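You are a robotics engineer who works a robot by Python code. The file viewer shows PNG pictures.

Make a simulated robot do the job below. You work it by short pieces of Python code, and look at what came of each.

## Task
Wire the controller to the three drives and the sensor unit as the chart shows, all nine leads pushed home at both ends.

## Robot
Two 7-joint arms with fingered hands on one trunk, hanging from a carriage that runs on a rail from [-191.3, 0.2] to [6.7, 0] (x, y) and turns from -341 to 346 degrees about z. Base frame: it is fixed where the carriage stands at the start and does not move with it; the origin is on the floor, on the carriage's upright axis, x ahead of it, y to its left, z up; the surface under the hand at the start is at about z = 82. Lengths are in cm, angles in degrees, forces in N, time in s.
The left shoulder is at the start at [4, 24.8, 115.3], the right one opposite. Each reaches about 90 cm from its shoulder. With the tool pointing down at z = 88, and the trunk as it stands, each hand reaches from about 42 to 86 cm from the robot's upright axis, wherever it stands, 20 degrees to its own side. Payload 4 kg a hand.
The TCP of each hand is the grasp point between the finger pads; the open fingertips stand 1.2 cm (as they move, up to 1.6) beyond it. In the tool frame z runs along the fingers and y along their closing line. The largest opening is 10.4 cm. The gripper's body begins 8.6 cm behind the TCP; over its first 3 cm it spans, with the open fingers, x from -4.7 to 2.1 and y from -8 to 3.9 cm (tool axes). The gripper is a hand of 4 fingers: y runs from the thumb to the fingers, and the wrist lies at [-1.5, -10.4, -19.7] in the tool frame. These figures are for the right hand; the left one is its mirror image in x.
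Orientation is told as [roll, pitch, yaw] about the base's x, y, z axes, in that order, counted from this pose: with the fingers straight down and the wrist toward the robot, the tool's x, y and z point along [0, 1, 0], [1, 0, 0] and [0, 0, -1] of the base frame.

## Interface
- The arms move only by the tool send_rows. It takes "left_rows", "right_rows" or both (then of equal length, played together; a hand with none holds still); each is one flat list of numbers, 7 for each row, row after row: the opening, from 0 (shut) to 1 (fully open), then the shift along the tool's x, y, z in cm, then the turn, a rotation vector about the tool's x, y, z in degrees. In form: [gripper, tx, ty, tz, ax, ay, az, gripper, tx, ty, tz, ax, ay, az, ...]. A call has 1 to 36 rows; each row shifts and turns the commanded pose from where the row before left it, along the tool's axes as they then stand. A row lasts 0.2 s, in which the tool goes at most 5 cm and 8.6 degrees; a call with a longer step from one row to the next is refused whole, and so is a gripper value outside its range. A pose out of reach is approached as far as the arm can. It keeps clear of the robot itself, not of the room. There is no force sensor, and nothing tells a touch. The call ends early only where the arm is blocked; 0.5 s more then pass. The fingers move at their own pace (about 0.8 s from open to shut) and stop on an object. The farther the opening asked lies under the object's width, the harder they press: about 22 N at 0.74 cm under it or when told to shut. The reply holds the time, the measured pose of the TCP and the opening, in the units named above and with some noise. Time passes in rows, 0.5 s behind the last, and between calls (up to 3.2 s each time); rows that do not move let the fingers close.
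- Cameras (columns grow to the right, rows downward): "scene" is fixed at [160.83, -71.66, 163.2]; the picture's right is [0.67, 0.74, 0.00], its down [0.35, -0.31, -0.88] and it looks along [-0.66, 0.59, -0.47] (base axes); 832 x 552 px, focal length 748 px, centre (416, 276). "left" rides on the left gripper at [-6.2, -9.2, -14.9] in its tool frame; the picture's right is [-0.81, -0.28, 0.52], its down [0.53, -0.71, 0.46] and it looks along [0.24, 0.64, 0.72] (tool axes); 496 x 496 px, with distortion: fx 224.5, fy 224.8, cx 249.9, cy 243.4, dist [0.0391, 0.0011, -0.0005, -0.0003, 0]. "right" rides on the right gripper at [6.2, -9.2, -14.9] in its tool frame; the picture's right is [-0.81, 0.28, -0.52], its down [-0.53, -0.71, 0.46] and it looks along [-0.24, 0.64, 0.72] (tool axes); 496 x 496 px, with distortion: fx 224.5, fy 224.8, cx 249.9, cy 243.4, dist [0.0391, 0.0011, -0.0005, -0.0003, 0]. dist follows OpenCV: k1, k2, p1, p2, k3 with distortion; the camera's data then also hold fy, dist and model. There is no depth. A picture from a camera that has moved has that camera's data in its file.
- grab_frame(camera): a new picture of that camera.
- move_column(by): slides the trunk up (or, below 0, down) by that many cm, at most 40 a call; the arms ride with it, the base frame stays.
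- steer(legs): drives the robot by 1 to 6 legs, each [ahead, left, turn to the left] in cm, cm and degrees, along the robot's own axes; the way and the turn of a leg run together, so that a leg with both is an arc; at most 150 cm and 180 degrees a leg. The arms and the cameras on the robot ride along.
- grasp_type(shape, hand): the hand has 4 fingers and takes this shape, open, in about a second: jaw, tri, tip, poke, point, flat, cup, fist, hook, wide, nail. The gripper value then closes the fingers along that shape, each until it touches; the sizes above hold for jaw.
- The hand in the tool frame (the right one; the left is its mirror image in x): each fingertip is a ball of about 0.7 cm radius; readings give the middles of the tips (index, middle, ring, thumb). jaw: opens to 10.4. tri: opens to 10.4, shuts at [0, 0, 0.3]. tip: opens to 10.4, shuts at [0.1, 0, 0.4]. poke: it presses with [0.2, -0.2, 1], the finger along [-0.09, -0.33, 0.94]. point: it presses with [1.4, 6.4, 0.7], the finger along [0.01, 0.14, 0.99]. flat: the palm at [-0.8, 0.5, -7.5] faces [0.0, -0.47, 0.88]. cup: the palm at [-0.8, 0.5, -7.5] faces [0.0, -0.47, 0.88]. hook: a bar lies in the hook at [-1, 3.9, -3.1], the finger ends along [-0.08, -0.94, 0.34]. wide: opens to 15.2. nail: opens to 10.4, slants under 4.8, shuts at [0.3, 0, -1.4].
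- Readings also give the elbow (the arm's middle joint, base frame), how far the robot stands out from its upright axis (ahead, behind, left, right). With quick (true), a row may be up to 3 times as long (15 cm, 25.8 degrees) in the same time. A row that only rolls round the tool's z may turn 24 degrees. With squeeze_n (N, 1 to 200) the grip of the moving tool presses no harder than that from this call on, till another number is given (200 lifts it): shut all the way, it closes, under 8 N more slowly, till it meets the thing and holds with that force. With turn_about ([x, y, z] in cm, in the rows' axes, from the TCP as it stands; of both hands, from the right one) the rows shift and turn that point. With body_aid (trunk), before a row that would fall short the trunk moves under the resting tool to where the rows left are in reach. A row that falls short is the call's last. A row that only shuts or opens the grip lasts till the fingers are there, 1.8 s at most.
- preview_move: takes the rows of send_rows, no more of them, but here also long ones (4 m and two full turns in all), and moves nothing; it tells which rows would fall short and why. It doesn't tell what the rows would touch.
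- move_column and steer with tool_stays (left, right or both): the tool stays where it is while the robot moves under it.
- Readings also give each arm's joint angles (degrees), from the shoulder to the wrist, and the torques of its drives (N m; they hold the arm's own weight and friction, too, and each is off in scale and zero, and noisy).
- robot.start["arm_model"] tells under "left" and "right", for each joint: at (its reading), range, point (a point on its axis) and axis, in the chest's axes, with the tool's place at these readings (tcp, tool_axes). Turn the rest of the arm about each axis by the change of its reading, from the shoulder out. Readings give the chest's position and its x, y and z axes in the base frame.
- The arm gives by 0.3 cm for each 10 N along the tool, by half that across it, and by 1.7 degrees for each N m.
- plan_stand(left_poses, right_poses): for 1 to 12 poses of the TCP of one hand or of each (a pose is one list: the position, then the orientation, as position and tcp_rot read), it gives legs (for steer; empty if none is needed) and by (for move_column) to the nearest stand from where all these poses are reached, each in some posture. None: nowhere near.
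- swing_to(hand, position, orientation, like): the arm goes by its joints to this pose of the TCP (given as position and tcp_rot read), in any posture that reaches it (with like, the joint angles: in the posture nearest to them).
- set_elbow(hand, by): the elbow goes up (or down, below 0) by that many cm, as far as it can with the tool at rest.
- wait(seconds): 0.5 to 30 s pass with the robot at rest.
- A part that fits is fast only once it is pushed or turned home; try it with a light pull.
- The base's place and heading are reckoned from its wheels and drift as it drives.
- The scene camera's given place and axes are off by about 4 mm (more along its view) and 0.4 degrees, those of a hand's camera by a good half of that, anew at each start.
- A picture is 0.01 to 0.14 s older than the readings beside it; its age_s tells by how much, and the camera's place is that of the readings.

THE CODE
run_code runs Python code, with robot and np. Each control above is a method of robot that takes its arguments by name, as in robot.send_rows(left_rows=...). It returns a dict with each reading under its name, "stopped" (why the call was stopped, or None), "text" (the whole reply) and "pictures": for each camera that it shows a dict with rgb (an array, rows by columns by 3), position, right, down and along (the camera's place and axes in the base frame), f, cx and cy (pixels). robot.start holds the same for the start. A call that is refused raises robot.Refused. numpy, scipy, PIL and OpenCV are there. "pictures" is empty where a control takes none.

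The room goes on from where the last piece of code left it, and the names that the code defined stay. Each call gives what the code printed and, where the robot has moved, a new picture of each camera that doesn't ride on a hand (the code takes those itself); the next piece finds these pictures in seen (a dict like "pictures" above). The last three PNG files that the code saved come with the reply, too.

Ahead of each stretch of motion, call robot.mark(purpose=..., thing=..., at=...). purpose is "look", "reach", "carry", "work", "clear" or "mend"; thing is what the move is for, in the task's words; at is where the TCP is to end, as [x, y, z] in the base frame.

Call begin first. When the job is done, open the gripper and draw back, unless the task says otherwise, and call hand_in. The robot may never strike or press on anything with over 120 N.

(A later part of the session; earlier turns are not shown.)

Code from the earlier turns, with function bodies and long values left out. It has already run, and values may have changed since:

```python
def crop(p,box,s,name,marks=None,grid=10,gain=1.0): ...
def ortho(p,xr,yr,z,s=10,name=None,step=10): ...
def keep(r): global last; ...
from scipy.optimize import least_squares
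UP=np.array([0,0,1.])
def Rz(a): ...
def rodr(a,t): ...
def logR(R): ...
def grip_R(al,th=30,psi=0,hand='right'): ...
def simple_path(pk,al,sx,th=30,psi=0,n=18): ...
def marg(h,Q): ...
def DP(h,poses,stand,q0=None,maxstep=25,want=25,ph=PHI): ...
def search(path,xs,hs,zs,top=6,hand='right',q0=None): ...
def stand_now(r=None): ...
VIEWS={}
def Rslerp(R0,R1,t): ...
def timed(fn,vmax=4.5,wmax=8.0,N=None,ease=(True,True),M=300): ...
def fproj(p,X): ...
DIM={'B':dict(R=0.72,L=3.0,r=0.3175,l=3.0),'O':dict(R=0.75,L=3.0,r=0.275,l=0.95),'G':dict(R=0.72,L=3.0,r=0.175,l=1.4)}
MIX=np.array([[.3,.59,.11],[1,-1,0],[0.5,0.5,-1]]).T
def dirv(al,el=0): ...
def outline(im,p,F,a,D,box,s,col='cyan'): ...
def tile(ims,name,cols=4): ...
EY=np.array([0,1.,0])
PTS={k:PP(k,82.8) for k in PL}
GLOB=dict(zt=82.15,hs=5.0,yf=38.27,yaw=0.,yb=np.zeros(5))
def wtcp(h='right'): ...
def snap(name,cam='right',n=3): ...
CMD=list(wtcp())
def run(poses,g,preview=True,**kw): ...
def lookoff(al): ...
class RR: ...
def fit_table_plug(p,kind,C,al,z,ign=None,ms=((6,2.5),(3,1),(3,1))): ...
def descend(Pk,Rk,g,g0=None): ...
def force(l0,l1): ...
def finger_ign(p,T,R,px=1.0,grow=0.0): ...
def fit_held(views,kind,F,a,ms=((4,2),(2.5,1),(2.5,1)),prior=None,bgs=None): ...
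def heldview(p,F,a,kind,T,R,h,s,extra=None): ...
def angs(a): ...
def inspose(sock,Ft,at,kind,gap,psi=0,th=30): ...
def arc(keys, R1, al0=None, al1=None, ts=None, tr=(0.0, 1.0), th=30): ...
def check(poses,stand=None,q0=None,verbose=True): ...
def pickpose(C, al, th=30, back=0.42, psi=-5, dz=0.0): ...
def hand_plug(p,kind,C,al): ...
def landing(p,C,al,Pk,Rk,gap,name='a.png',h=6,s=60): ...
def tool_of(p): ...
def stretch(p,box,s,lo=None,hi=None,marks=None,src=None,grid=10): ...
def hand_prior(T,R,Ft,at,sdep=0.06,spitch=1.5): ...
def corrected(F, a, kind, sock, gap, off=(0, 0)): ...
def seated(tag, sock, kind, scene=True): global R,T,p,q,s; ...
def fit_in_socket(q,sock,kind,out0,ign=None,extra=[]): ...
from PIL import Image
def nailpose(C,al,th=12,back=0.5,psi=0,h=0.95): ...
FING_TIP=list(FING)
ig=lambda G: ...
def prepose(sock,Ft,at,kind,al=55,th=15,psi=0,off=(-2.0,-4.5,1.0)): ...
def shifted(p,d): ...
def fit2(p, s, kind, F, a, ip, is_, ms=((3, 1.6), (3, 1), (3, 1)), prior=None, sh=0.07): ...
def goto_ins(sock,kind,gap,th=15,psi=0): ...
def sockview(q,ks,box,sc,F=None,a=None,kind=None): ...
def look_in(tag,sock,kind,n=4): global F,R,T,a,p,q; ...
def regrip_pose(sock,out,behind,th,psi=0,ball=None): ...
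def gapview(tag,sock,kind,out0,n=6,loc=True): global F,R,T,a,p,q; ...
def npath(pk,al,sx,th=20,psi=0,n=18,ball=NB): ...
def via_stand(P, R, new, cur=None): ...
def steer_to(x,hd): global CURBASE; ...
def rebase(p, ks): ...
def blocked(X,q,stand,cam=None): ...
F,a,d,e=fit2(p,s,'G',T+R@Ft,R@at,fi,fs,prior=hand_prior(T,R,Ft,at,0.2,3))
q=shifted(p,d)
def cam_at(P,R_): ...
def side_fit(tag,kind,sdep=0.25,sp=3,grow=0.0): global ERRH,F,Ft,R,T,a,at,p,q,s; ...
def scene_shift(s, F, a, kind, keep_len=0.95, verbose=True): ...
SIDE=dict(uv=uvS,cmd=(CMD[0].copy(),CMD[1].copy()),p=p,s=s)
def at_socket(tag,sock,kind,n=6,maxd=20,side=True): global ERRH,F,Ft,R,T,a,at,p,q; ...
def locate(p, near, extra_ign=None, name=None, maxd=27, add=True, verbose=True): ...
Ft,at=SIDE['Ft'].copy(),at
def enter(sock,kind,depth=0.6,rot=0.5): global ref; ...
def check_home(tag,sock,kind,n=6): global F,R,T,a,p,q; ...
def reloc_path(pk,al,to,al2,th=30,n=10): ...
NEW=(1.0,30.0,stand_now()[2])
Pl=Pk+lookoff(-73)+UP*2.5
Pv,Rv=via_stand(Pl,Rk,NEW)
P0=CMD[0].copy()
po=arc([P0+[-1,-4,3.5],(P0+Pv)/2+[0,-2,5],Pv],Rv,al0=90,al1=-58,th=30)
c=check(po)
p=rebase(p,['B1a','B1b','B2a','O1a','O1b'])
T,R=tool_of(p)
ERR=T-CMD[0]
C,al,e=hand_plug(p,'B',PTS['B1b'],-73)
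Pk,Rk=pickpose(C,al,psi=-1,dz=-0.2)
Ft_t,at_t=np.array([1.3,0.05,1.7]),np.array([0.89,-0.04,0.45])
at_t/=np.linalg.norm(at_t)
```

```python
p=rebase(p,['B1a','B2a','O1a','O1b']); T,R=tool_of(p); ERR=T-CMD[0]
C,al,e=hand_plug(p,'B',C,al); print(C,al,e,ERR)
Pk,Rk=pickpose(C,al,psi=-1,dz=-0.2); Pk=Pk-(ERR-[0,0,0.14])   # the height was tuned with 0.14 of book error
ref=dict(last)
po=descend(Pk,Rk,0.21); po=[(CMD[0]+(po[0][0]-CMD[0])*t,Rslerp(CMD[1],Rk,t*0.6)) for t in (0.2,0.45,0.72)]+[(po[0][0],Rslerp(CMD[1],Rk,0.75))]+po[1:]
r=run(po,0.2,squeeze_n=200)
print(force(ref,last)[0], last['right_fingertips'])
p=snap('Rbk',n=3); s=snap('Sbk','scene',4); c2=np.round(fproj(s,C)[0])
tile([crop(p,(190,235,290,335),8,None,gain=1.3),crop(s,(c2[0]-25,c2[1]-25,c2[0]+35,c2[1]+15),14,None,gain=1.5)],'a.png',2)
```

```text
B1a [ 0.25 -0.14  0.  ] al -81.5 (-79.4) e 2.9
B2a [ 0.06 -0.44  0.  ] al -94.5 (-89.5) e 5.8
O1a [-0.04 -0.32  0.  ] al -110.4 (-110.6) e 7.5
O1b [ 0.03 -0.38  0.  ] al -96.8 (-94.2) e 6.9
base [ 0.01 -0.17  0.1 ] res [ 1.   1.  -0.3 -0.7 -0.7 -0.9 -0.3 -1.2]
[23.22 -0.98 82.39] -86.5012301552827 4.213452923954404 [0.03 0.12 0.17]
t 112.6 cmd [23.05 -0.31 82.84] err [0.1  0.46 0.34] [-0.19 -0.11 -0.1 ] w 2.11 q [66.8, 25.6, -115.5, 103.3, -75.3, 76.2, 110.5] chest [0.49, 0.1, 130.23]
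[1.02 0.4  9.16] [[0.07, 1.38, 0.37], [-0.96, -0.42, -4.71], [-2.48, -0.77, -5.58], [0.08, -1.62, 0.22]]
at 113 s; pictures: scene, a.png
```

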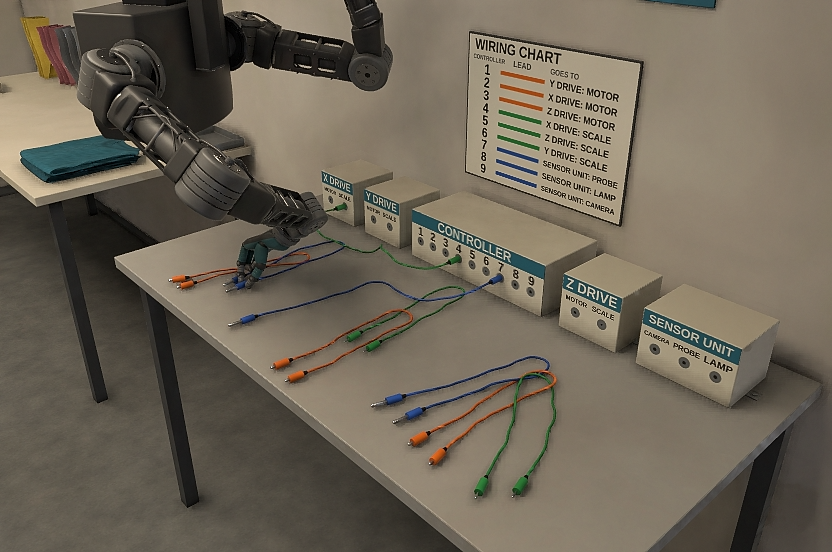

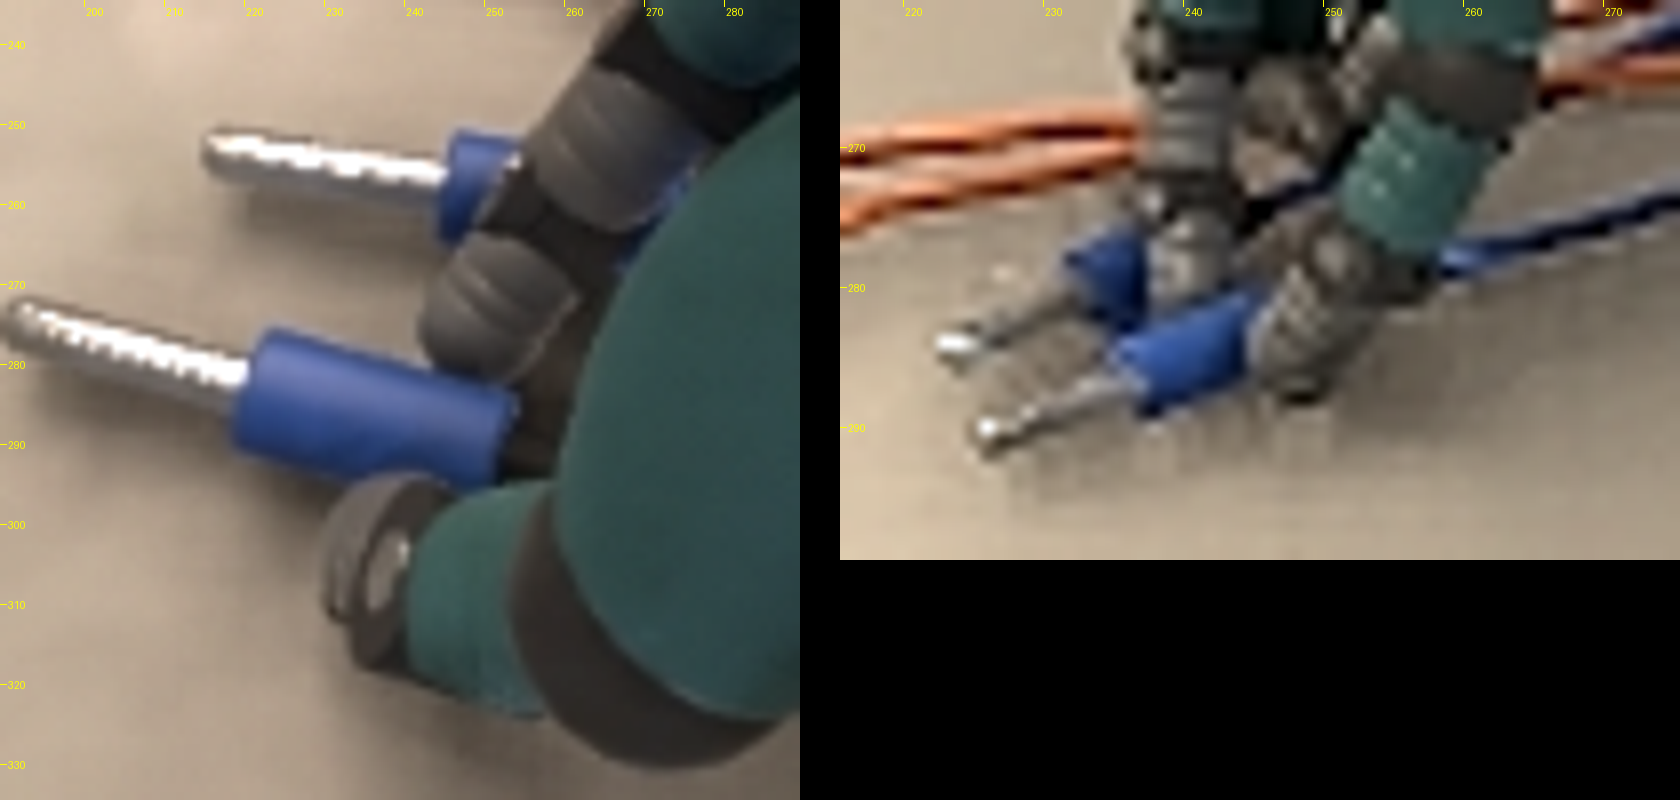

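```python
T,R=tool_of(p); C2,al2,e=fit_table_plug(p,'B',C,al,GLOB['zt']+0.685,finger_ign(p,T,R)); F=C2+dirv(al2)*1.375
print(C2,al2,e,'Ft',R.T@(F-T),'T-CMD',T-CMD[0]); tp=np.array(last['right_fingertips'])
for i in (0,3): X=T+R@tp[i]; print('behind the front %.2f lateral %.2f above %.2f'%((F-X)@dirv(al2),(X-F)@np.cross(dirv(al2),UP),X[2]-F[2]))
for n in ('Rn','Ro','Rp'):
    v=VIEWS[n]; print(n,v['state']['right_fingertips'][0],v['state']['right_fingertips'][3],v['state']['right_gripper_width'])
```

```text
[23.27 -0.8  82.39] -84.97074895884879 3.6046113060731977 Ft [ 1.66 -0.07  1.8 ] T-CMD [0.11 0.47 0.26]
behind the front 2.13 lateral 1.40 above 0.41
behind the front 2.12 lateral -1.60 above 0.59
Rn [0.06, 1.04, 0.41] [0.06, -1.14, 0.32] 0.81
Ro [0.06, 1.15, 0.36] [0.06, -1.14, 0.32] 0.84
Rp [0.06, 1.15, 0.36] [0.16, -1.19, 0.35] 0.93
at 113 s; pictures: none, as the robot has not moved
```

```python
r=keep(robot.send_rows(right_rows=[0,0,0,0,0,0,0],squeeze_n=12)); print(r['time'],r['right_gripper_width'],r['right_fingertips'][0],r['right_fingertips'][3],force(ref,last)[0])
def table_ft(tag,kind,C,al):
    global Ft,at
    ph=snap('R'+tag,n=6); Th,Rh=tool_of(ph)
    Ch,alh,e=fit_table_plug(ph,kind,C,al,GLOB['zt']+0.685,finger_ign(ph,Th,Rh)); Ft,at=Rh.T@(Ch+dirv(alh)*1.375-Th),Rh.T@dirv(alh); print('on the table',Ft,at,'%.1f'%e)
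table_ft('bl','B',C2,al2)
tp=np.array(last['right_fingertips']); print('tips apart',np.linalg.norm(tp[0]-tp[3]))
if np.linalg.norm(tp[0]-tp[3])<2.62:
    robot.mark(purpose='carry',thing='blue lead, plug to controller socket 8',at=[70.1,33.0,87.4])
    P0,R0_=CMD[0].copy(),CMD[1]
    r=run([(P0+UP*d,R0_) for d in (0.5,1.3,2.3,3.8,5.5)],0); print(last['right_fingertips'][0],last['right_fingertips'][3])
    side_fit('bm','B',sdep=0.15,sp=2)
```

```text
113.3 1.67 [0.17, 1.03, 0.22] [0.14, -1.3, 0.21] [2.11 1.14 6.42]
on the table [ 1.73 -0.09  1.76] [ 0.86 -0.01  0.5 ] 3.6
tips apart 2.3302145823936473
t 114.8 cmd [23.05 -0.31 88.34] err [0.06 0.24 0.09] [-0.09 -0.11 -0.1 ] w 1.47 q [71.4, 28.7, -113.1, 111.0, -72.6, 78.7, 114.5] chest [0.45, 0.09, 130.21]
[0.12, 1.13, 0.33] [0.08, -1.37, 0.2]
hand only [ 1.67 -0.39  1.39] [ 0.86 -0.07  0.5 ] 5.1
   [ 1.84 -0.76  0.74] [ 0.83 -0.05  0.55] [ 0.05 -0.14 -0.51] 6.56
   [ 1.79 -0.65  0.92] [ 0.84 -0.06  0.54] [ 0.12 -0.15 -0.37] 6.45
   [ 1.74 -0.52  1.16] [ 0.85 -0.06  0.52] [ 0.08 -0.3  -0.36] 6.06
Ft [ 1.74 -0.52  1.16] at [ 0.85 -0.06  0.52] angles [-83.1   -1.46] T-CMD [ 0.28 -0.19 -0.32]
at 115 s; pictures: scene, a.png
```

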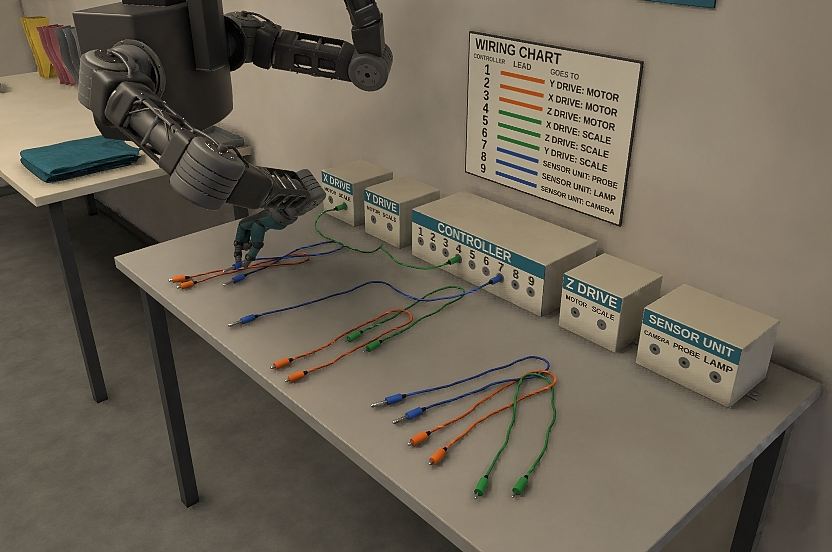

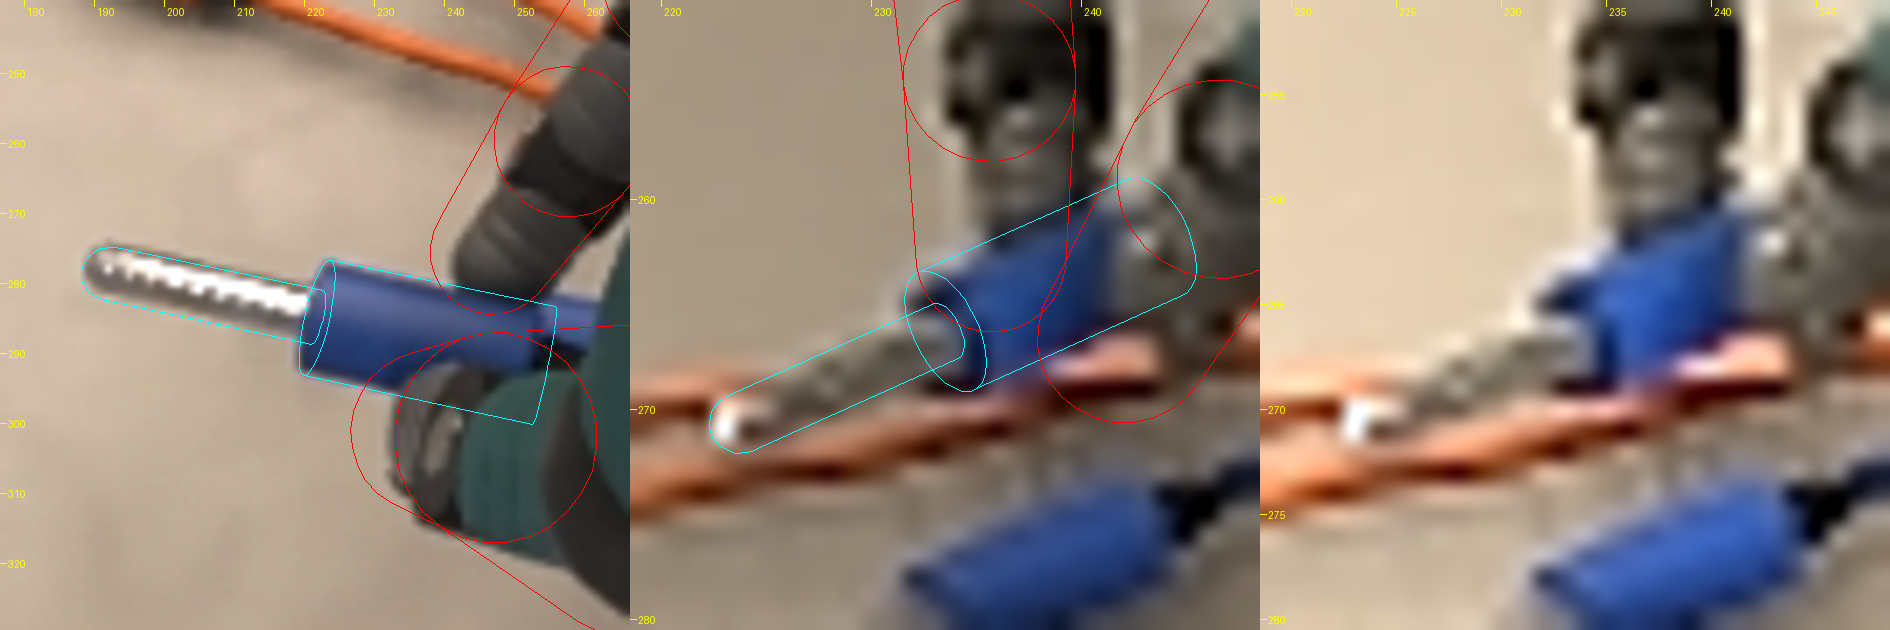

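```python
Ft=np.array([1.72,-0.17,1.74]); at=np.array([0.86,-0.06,0.5]); at/=np.linalg.norm(at); T,R=tool_of(p); ERRH=T-CMD[0]
Pp,Rp=prepose('8',Ft,at,'B',al=55,th=30); Pi,Ri=inspose('8',Ft,at,'B',1.2); Pe=Pi+EY*(1.2+2.95+1.5)-UP*0.5
save=[CMD[0].copy(),CMD[1].copy()]; cur=stand_now()
for st_ in [(0.4,30,130.2),(0.4,30,120),(6.7,30,130.2),(3,40,130.2),(6.7,40,130.2),(0.4,45,130.2),(6.7,30,124)]:
    M=Rz(st_[1]-cur[1]); CMD[:]=[M@(save[0]-[cur[0],0,0])+[st_[0],0,0],M@save[1]]
    po=arc([np.array([42,3,93.]),np.array([59,15,94.]),Pp],Rp,al0=-85,al1=55,th=30)+timed(lambda t:(Pp+(Pi-Pp)*t,Rslerp(Rp,Ri,t)))+timed(lambda t:(Pi+(Pe-Pi)*t,Ri),vmax=1.5)
    r=DP('right',po,st_); print(st_,None if r is None else (round(r[0]),marg('right',r[1]).min().round(),np.round(r[1][0]),np.round(r[1][-1])))
CMD[:]=save
```

```text
(0.4, 30, 130.2) None
(0.4, 30, 120) (874, np.float64(15.0), array([  99.,   25., -124.,  121.,  -51.,   74.,  109.]), array([  83.,    2., -115.,   40., -119.,   38.,  -71.]))
(6.7, 30, 130.2) (706, np.float64(17.0), array([  84.,   22., -125.,  111.,  -62.,   72.,  107.]), array([  75.,   -1., -120.,   42., -134.,   37.,  -52.]))
(3, 40, 130.2) (770, np.float64(14.0), array([  81.,   26., -122.,  111.,  -66.,   75.,  108.]), array([  79.,   14., -123.,   52., -137.,   37.,  -45.]))
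(6.7, 40, 130.2) (832, np.float64(16.0), array([  81.,   26., -122.,  112.,  -66.,   75.,  109.]), array([  80.,   16., -122.,   61., -142.,   42.,  -38.]))
(0.4, 45, 130.2) (816, np.float64(13.0), array([  81.,   27., -123.,  112.,  -67.,   74.,  108.]), array([  79.,   22., -122.,   54., -138.,   36.,  -44.]))
(6.7, 30, 124) (732, np.float64(15.0), array([  93.,   24., -124.,  117.,  -56.,   73.,  109.]), array([  84.,    4., -120.,   54., -131.,   42.,  -51.]))
at 115 s; pictures: none, as the robot has not moved
```

```python
steer_to(2.5,40)
Pp,Rp=prepose('8',Ft,at,'B',al=55,th=30)
po=arc([np.array([42,3,93.]),np.array([59,15,94.]),Pp],Rp,al0=-75,al1=55,th=30); check(po)
k=[i for i,x in enumerate(po) if x[0][0]>55][0]; print(k,len(po),po[k][0])
r=run(po[:k+1],0); print(last['right_fingertips'][0],last['right_fingertips'][3]); rest=po[k+1:]
s=snap('Sbn','scene',4); ortho(s,(0,80),(-16,40),GLOB['zt']+0.25,18,'a.png',5)
```

```text
116.1 None [2.45, 0.03, 40.1] [2.57, 0.04, 130.17] tcp [25.05  4.04 88.25]
n 17 cost 645 margin 14 clear arm/hand/trunk [ 9.4   6.88 15.96] other arm 29.8 end q [  83.   17. -122.   72. -134.   74.  -13.]
9 17 [56.04 11.37 93.94]
t 118.6 cmd [56.04 11.37 93.94] err [ 0.22 -0.07 -0.07] [-0.22  0.34  0.16] w 1.0 q [91.3, 28.0, -123.4, 98.5, -103.8, 102.3, 32.5] chest [2.63, 0.04, 130.55]
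[0.07, 1.05, 0.41] [0.22, -1.13, 0.27]
at 119 s; pictures: scene, a.png
```

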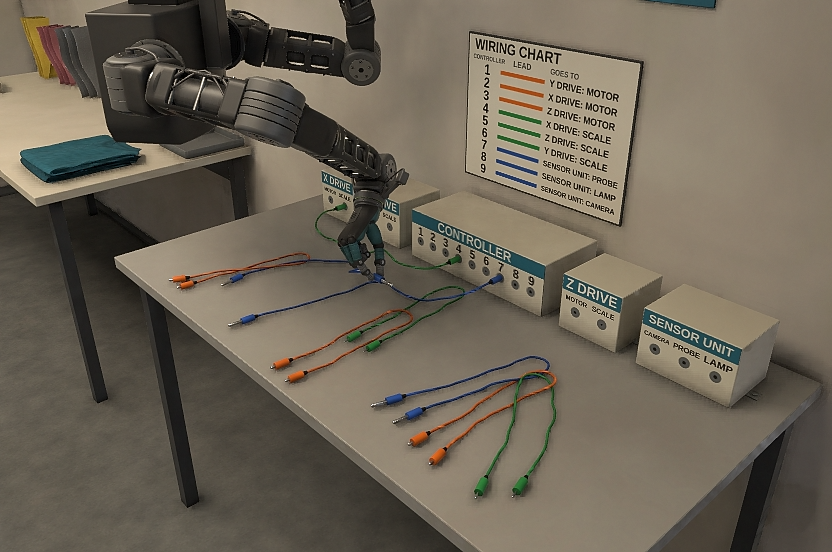

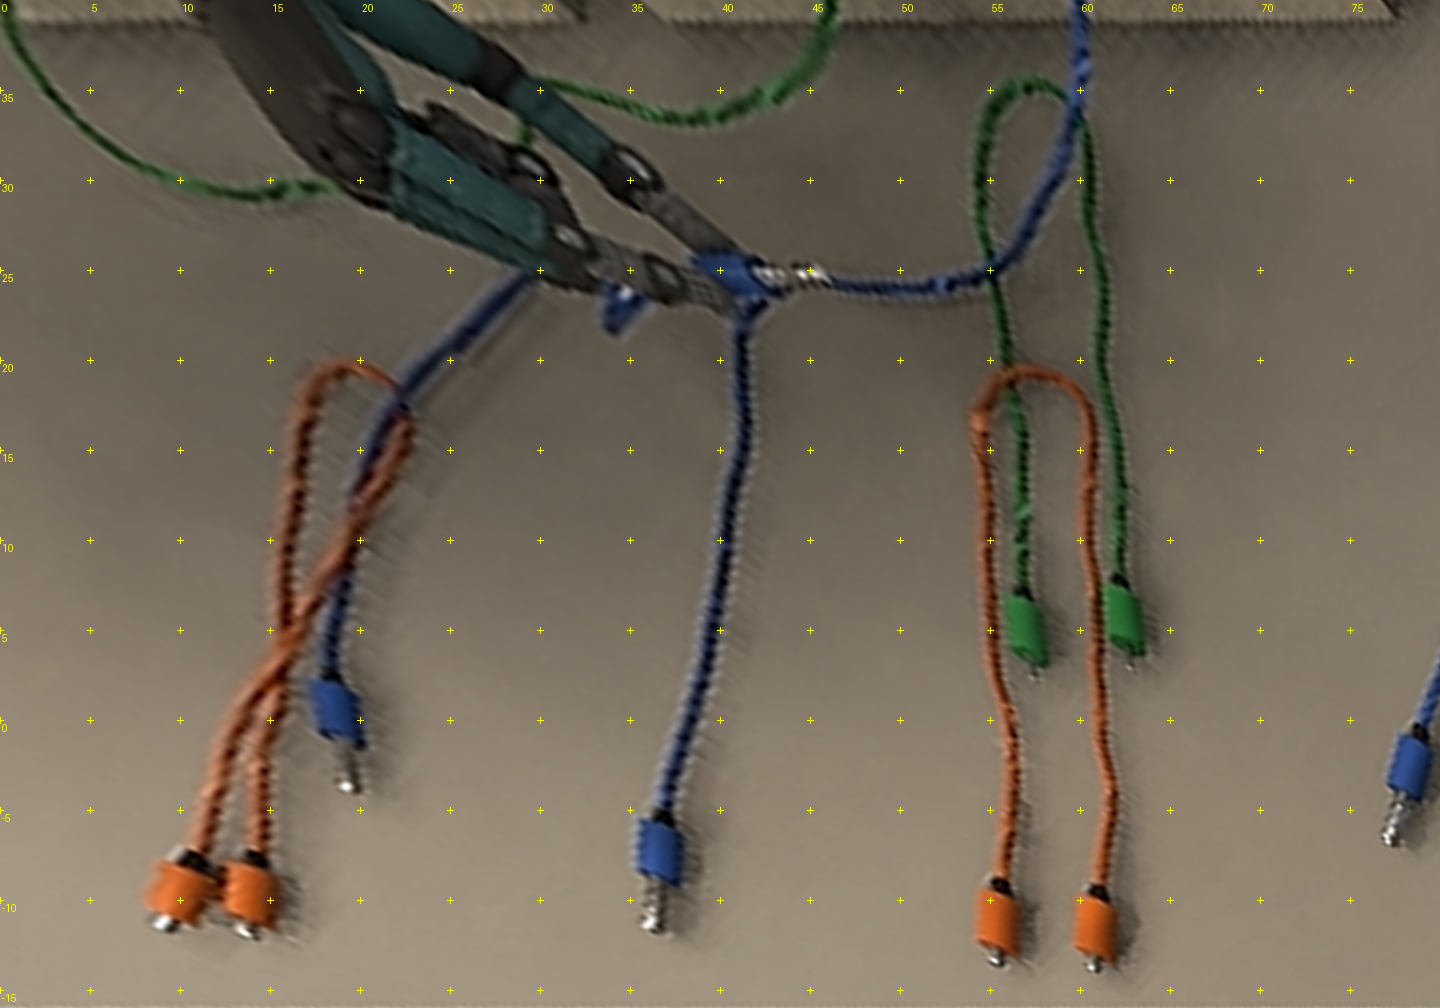

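```python
p=snap('Rbn',n=4); s=snap('Sbn','scene',10)
tile([crop(s,(300,195,470,310),6,None,gain=1.4,grid=20),Image.fromarray(np.clip(p['flt']*1.15,0,255).astype(np.uint8)).resize((900,900),Image.BICUBIC)],'a.png',2)
```

```text
at 119 s; pictures: none, as the robot has not moved
```

```python
def tile(ims,name,cols=4):
    w=max(i.width for i in ims);h=max(i.height for i in ims); out=Image.new('RGB',(w*min(cols,len(ims)),h*((len(ims)+cols-1)//cols)))
    for k,i in enumerate(ims): out.paste(i,((k%cols)*w,(k//cols)*h))
    if max(out.size)>1950: f=1950/max(out.size); out=out.resize((int(out.width*f),int(out.height*f)),Image.LANCZOS)
    out.save(name)
def full(p,sz=900,g=1.15): return Image.fromarray(np.clip(p['flt']*g,0,255).astype(np.uint8)).resize((sz,int(sz*p['flt'].shape[0]/p['flt'].shape[1])),Image.BICUBIC)
tile([crop(s,(300,195,470,310),6,None,gain=1.4,grid=20),full(p)],'a.png',2)
```

```text
at 119 s; pictures: a.png
```

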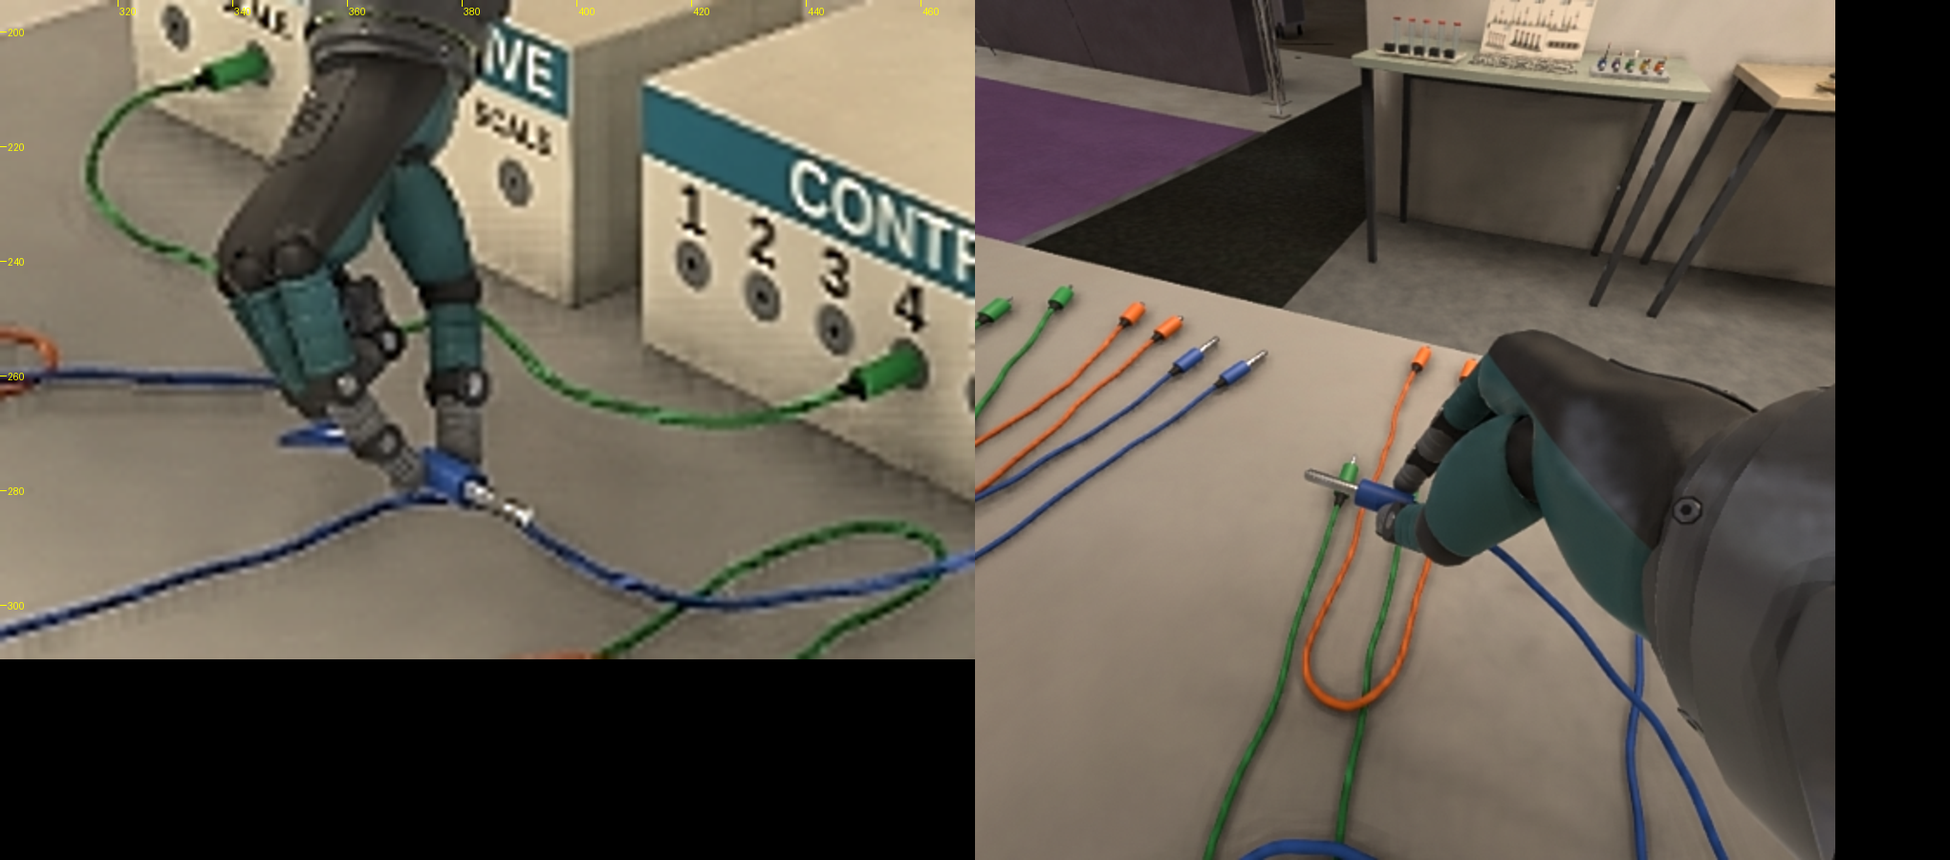

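```python
r=run(rest,0); print(last['right_fingertips'][0],last['right_fingertips'][3])
def side2(tag,kind,keep_len=0.95,sp=1.5):
    # hand view with the depth held, then depth and pitch from the scene camera
    global p,s,q,T,R,F,a,Ft,at,ERRH,SIDE
    p=snap('R'+tag,n=6); s=snap('S'+tag,'scene',12); T,R=tool_of(p)
    fi=finger_ign(p,T,R,1.0,-0.05)
    F,a,e=fit_held([(p,fi)],kind,T+R@Ft,R@at,ms=((5,2),(3,1),(3,1)),prior=hand_prior(T,R,Ft,at,0.015,0.4)); print('was',Ft,at); Ft,at=R.T@(F-T),R.T@a; print('hand only',Ft,at,'%.1f'%e)
    uv=scene_shift(s,F,a,kind,keep_len); v=(F-p['position'])/np.linalg.norm(F-p['position'])
    r=least_squares(lambda x:np.r_[(fproj(s,F+v*x[0]+x[1:])[0]-uv)/0.15,x[1:]/0.12,x[0]/0.15],np.zeros(4)); print('depth, hand shift',r.x)
    Ft=Ft+R.T@v*r.x[0]; q=shifted(p,r.x[1:]); T=T+r.x[1:]; F=T+R@Ft; ERRH=T-CMD[0]
    SIDE=dict(uv=uv,cmd=(CMD[0].copy(),CMD[1].copy()),p=p,s=s,Ft=Ft.copy()); print('Ft',Ft,'at',at,'angles',angs(a),'T-CMD',ERRH)
    c=np.round(fproj(s,F+a*0.5)[0]); im=stretch(s,(c[0]-15,c[1]-12,c[0]+15,c[1]+12),21,grid=5); im2=im.copy(); outline(im2,s,F,a,DIM[kind],(c[0]-15,c[1]-12,c[0]+15,c[1]+12),21)
    tile([heldview(q,F,a,kind,T,R,45,7),im2,im],'a.png',3)
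side2('bo','B')
```

```text
t 120.7 cmd [65.11 29.96 88.36] err [ 0.04 -0.11 -0.07] [-0.16  0.24  0.05] w 0.78 q [85.8, 14.6, -127.8, 72.0, -129.3, 71.1, -10.9] chest [2.73, -0.05, 130.19]
[0.01, 0.95, 0.45] [0.22, -1.13, 0.27]
was [ 1.72 -0.17  1.74] [ 0.86 -0.06  0.5 ]
hand only [ 1.68 -0.2   1.73] [0.86 0.07 0.5 ] 3.8
{'c': array([1.12, 2.34]), 'y': array([0.75, 2.13]), 'yc': array([1.04, 2.27])} front at [480.87 286.7 ]
depth, hand shift [ 0.31  0.15  0.03 -0.14]
Ft [ 1.61 -0.05  2.  ] at [0.86 0.07 0.5 ] angles [47.56 -0.31] T-CMD [ 0.05  0.11 -0.21]
at 121 s; pictures: scene, a.png
```

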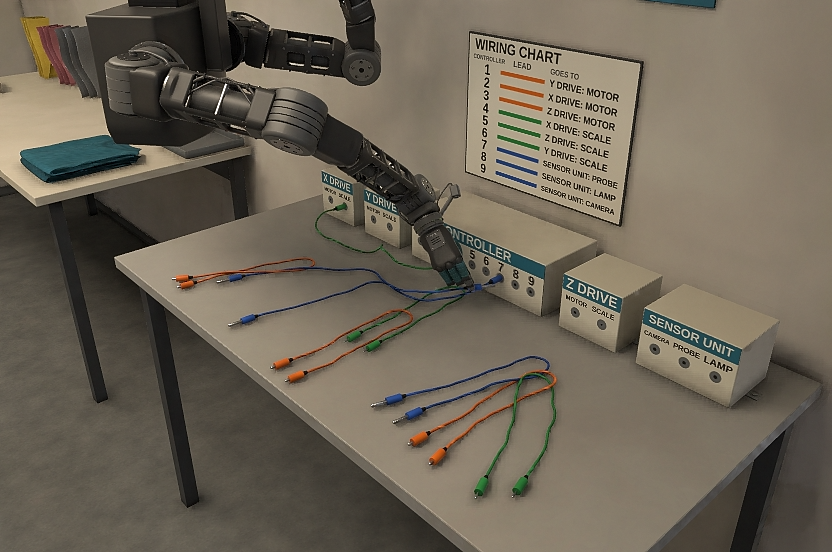

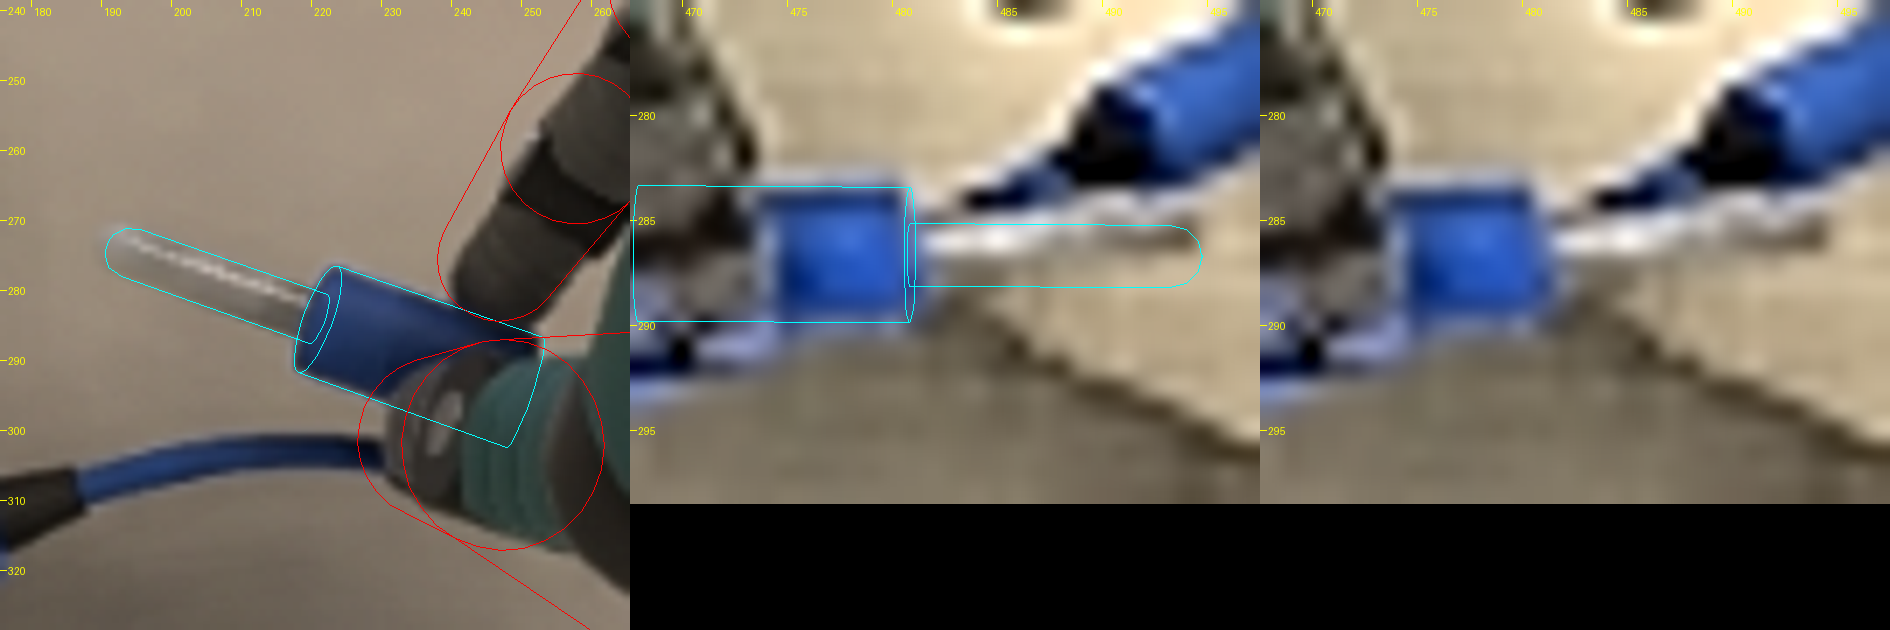

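```python
c=np.round(fproj(s,F+a*1.0)[0]); box=(c[0]-14,c[1]-9,c[0]+14,c[1]+9)
Yim=dict(s); Yim['flt']=np.repeat((s['flt']@MIX[:,0])[:,:,None],3,2)
ims=[]
for pit in (0,2,4):
    u=np.cross(a,(F-p['position'])); u/=np.linalg.norm(u); a2=rodr(u,np.radians(pit))@a
    if a2[2]<a[2]-1e-6: a2=rodr(u,-np.radians(pit))@a
    im=stretch(Yim,box,32,grid=5); outline(im,s,F,a2,DIM['B'],box,32); ims.append(im); print(pit,angs(a2))
tile(ims+[stretch(Yim,box,32,grid=5)],'a.png',2)
np.set_printoptions(linewidth=220); print(np.round(Yim['flt'][282:292,481:498,0]).astype(int))
```

```text
0 [47.56 -0.31]
2 [48.49  1.46]
4 [49.42  3.23]
[[ 91  90  93  95 100 108  74  12  13  13   5   5  29  38  32  31  66]
 [ 98  97 103 110  92  41  41  43   0   1   5  17  20  35  68  93  89]
 [ 92 101  72  14  15  14  43  54  72  91  98  72  90  94  95  93  88]
 [ 64  57  71  78  92  93 106  94  97  79  80  91  76  63  84  93  88]
 [ 64 103 113 107 120 105  88  73  78  68  60  57  53  51  88 100  97]
 [ 56  64  65  64  68  72  68  76  75  78  82  79  88  90  92  93  90]
 [ 42  66  58  54  58  77  72  81  84  86  94  93  94  95  94  96  97]
 [ 49  49  41  52  72  81  73  83  81  83  89  84  86  88  88  90  91]
 [ 48  41  46  47  46  65  76  86  84  83  86  85  85  84  87  90  89]
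 [ 58  51  53  50  46  34  70  73  86  83  88  86  85  87  86  88  86]]
at 121 s; pictures: a.png
```

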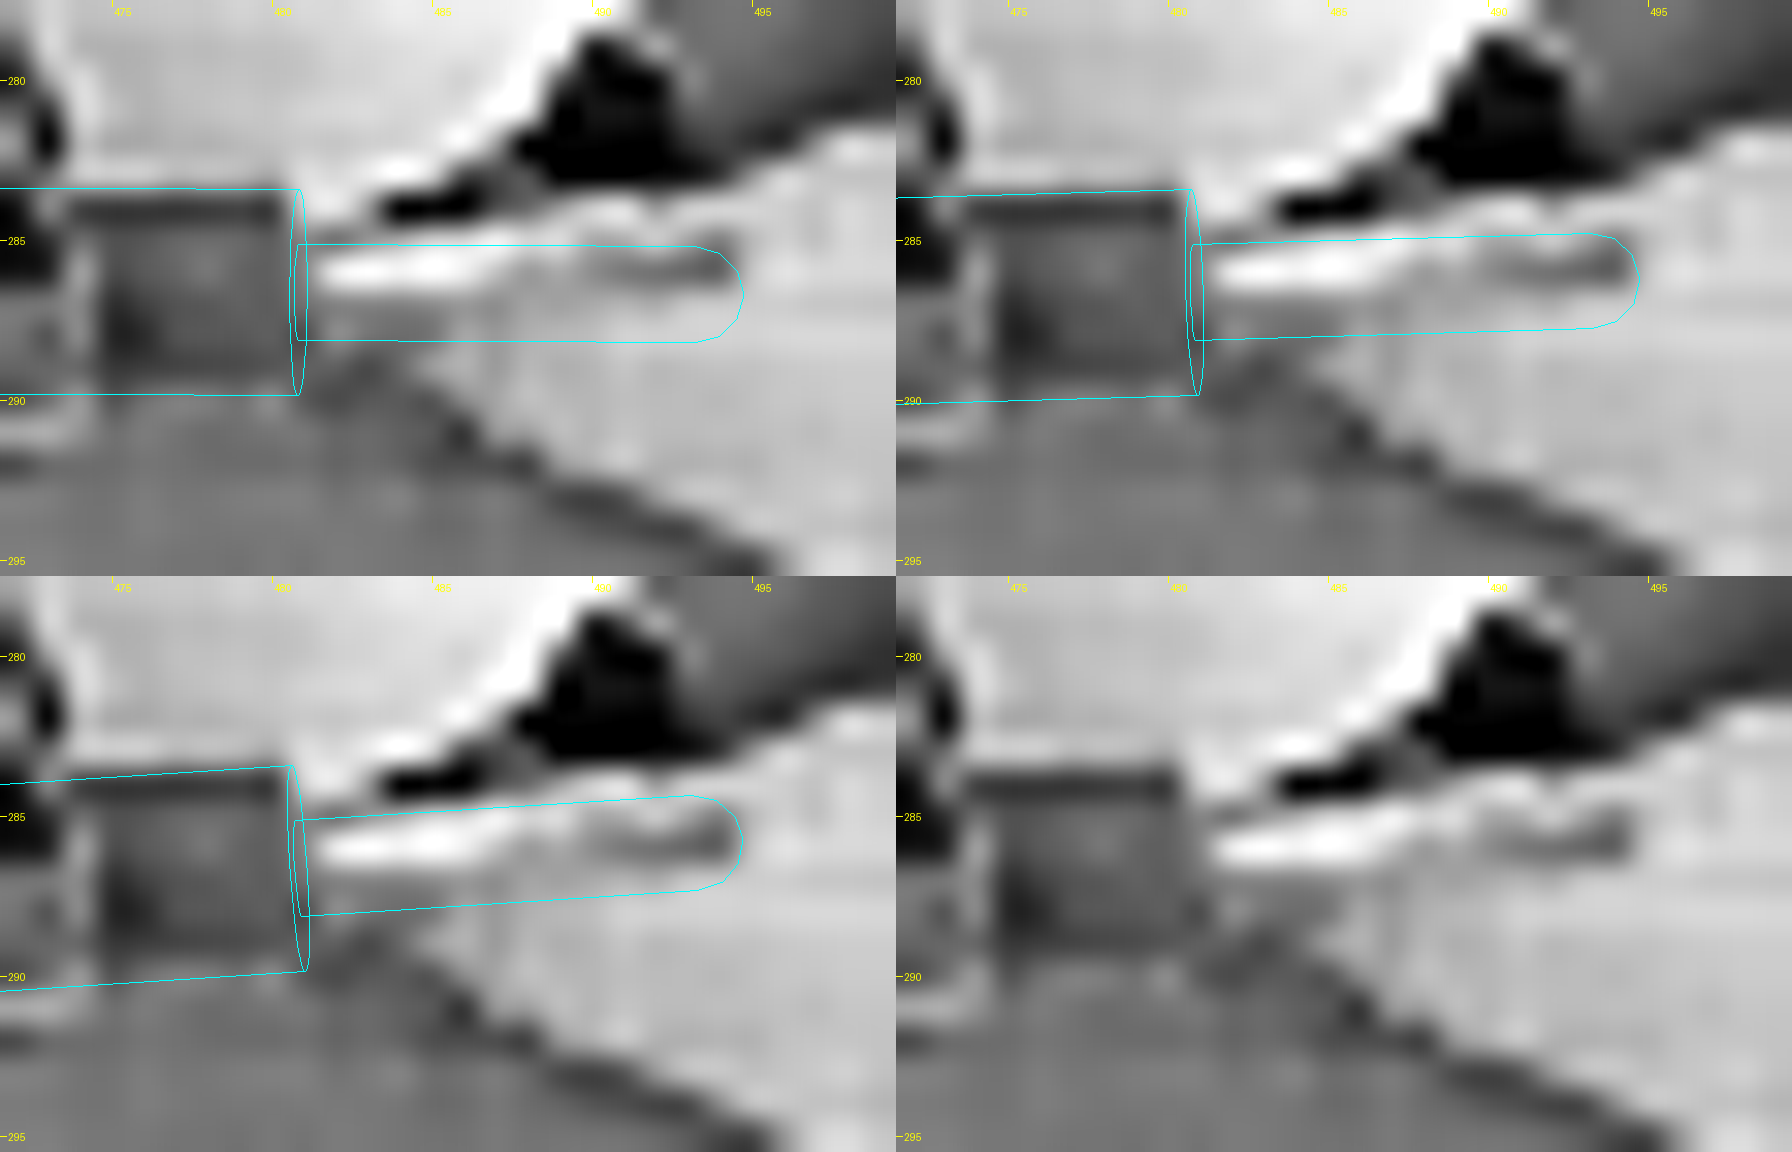

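```python
def repitch(deg):
    # turn the plug's axis within the hand camera's plane of sight, nose up by about deg
    global a,at
    u=np.cross(a,(F-p['position'])); u/=np.linalg.norm(u); a2=rodr(u,np.radians(deg))@a
    if (a2[2]-a[2])*deg<0: a2=rodr(u,-np.radians(deg))@a
    a=a2; at=R.T@a; print('at',at,angs(a))
repitch(3.7)
Pi,Ri=goto_ins('8','B',1.0,th=30); print(Pi)
po=arc([CMD[0]+[3.0,0.2,0.1],Pi],Ri,al0=55,al1=90,th=30); check(po)
r=run(po,0); print(last['right_fingertips'][0],last['right_fingertips'][3])
at_socket('bp','8','B')
s=snap('Sbp','scene',12); c=np.round(fproj(s,F+a*1.5)[0]); box=(c[0]-18,c[1]-12,c[0]+18,c[1]+12); im=stretch(s,box,24,grid=5); im2=im.copy(); outline(im2,s,F,a,DIM['B'],box,24); tile([im,im2],'b.png',2)
```

```text
at [0.89 0.04 0.45] [49.28  2.96]
[70.23 32.44 87.98]
n 7 cost 162 margin 20 clear arm/hand/trunk [10.11  6.38 16.1 ] other arm 37.5 end q [  83.   26. -122.   67. -141.   37.  -49.]
t 122.7 cmd [70.23 32.44 87.98] err [ 0.17 -0.09 -0.1 ] [-0.02  0.21  0.04] w 0.0 q [85.6, 24.2, -128.2, 66.7, -139.0, 34.4, -45.2] chest [2.68, 0.08, 130.22]
[0.22, 0.37, 0.26] [-0.05, -0.55, 0.32]
as read [-0.   -0.06 -0.06]
located on ['6', '8', '9', 'Zm'] dropped [] shift [ 0.06 -0.05  0.07  0.    0.   -0.06] sd [0.01 0.01 0.02] res [0.02 0.02 0.02 0.06]
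located [ 0.06 -0.11  0.02] [-0.01  0.15 -0.06]
depth from the side view [0.16 0.06 0.06 0.01]
was [1.57 0.02 2.13] [0.89 0.04 0.45]
now [2.34 1.91 2.52] [0.6  0.74 0.31] 0.7
tip-socket [ 4.04 -1.14  0.1 ] yaw -45.5 pitch 0.0
at 123 s; pictures: scene, a.png, b.png
```

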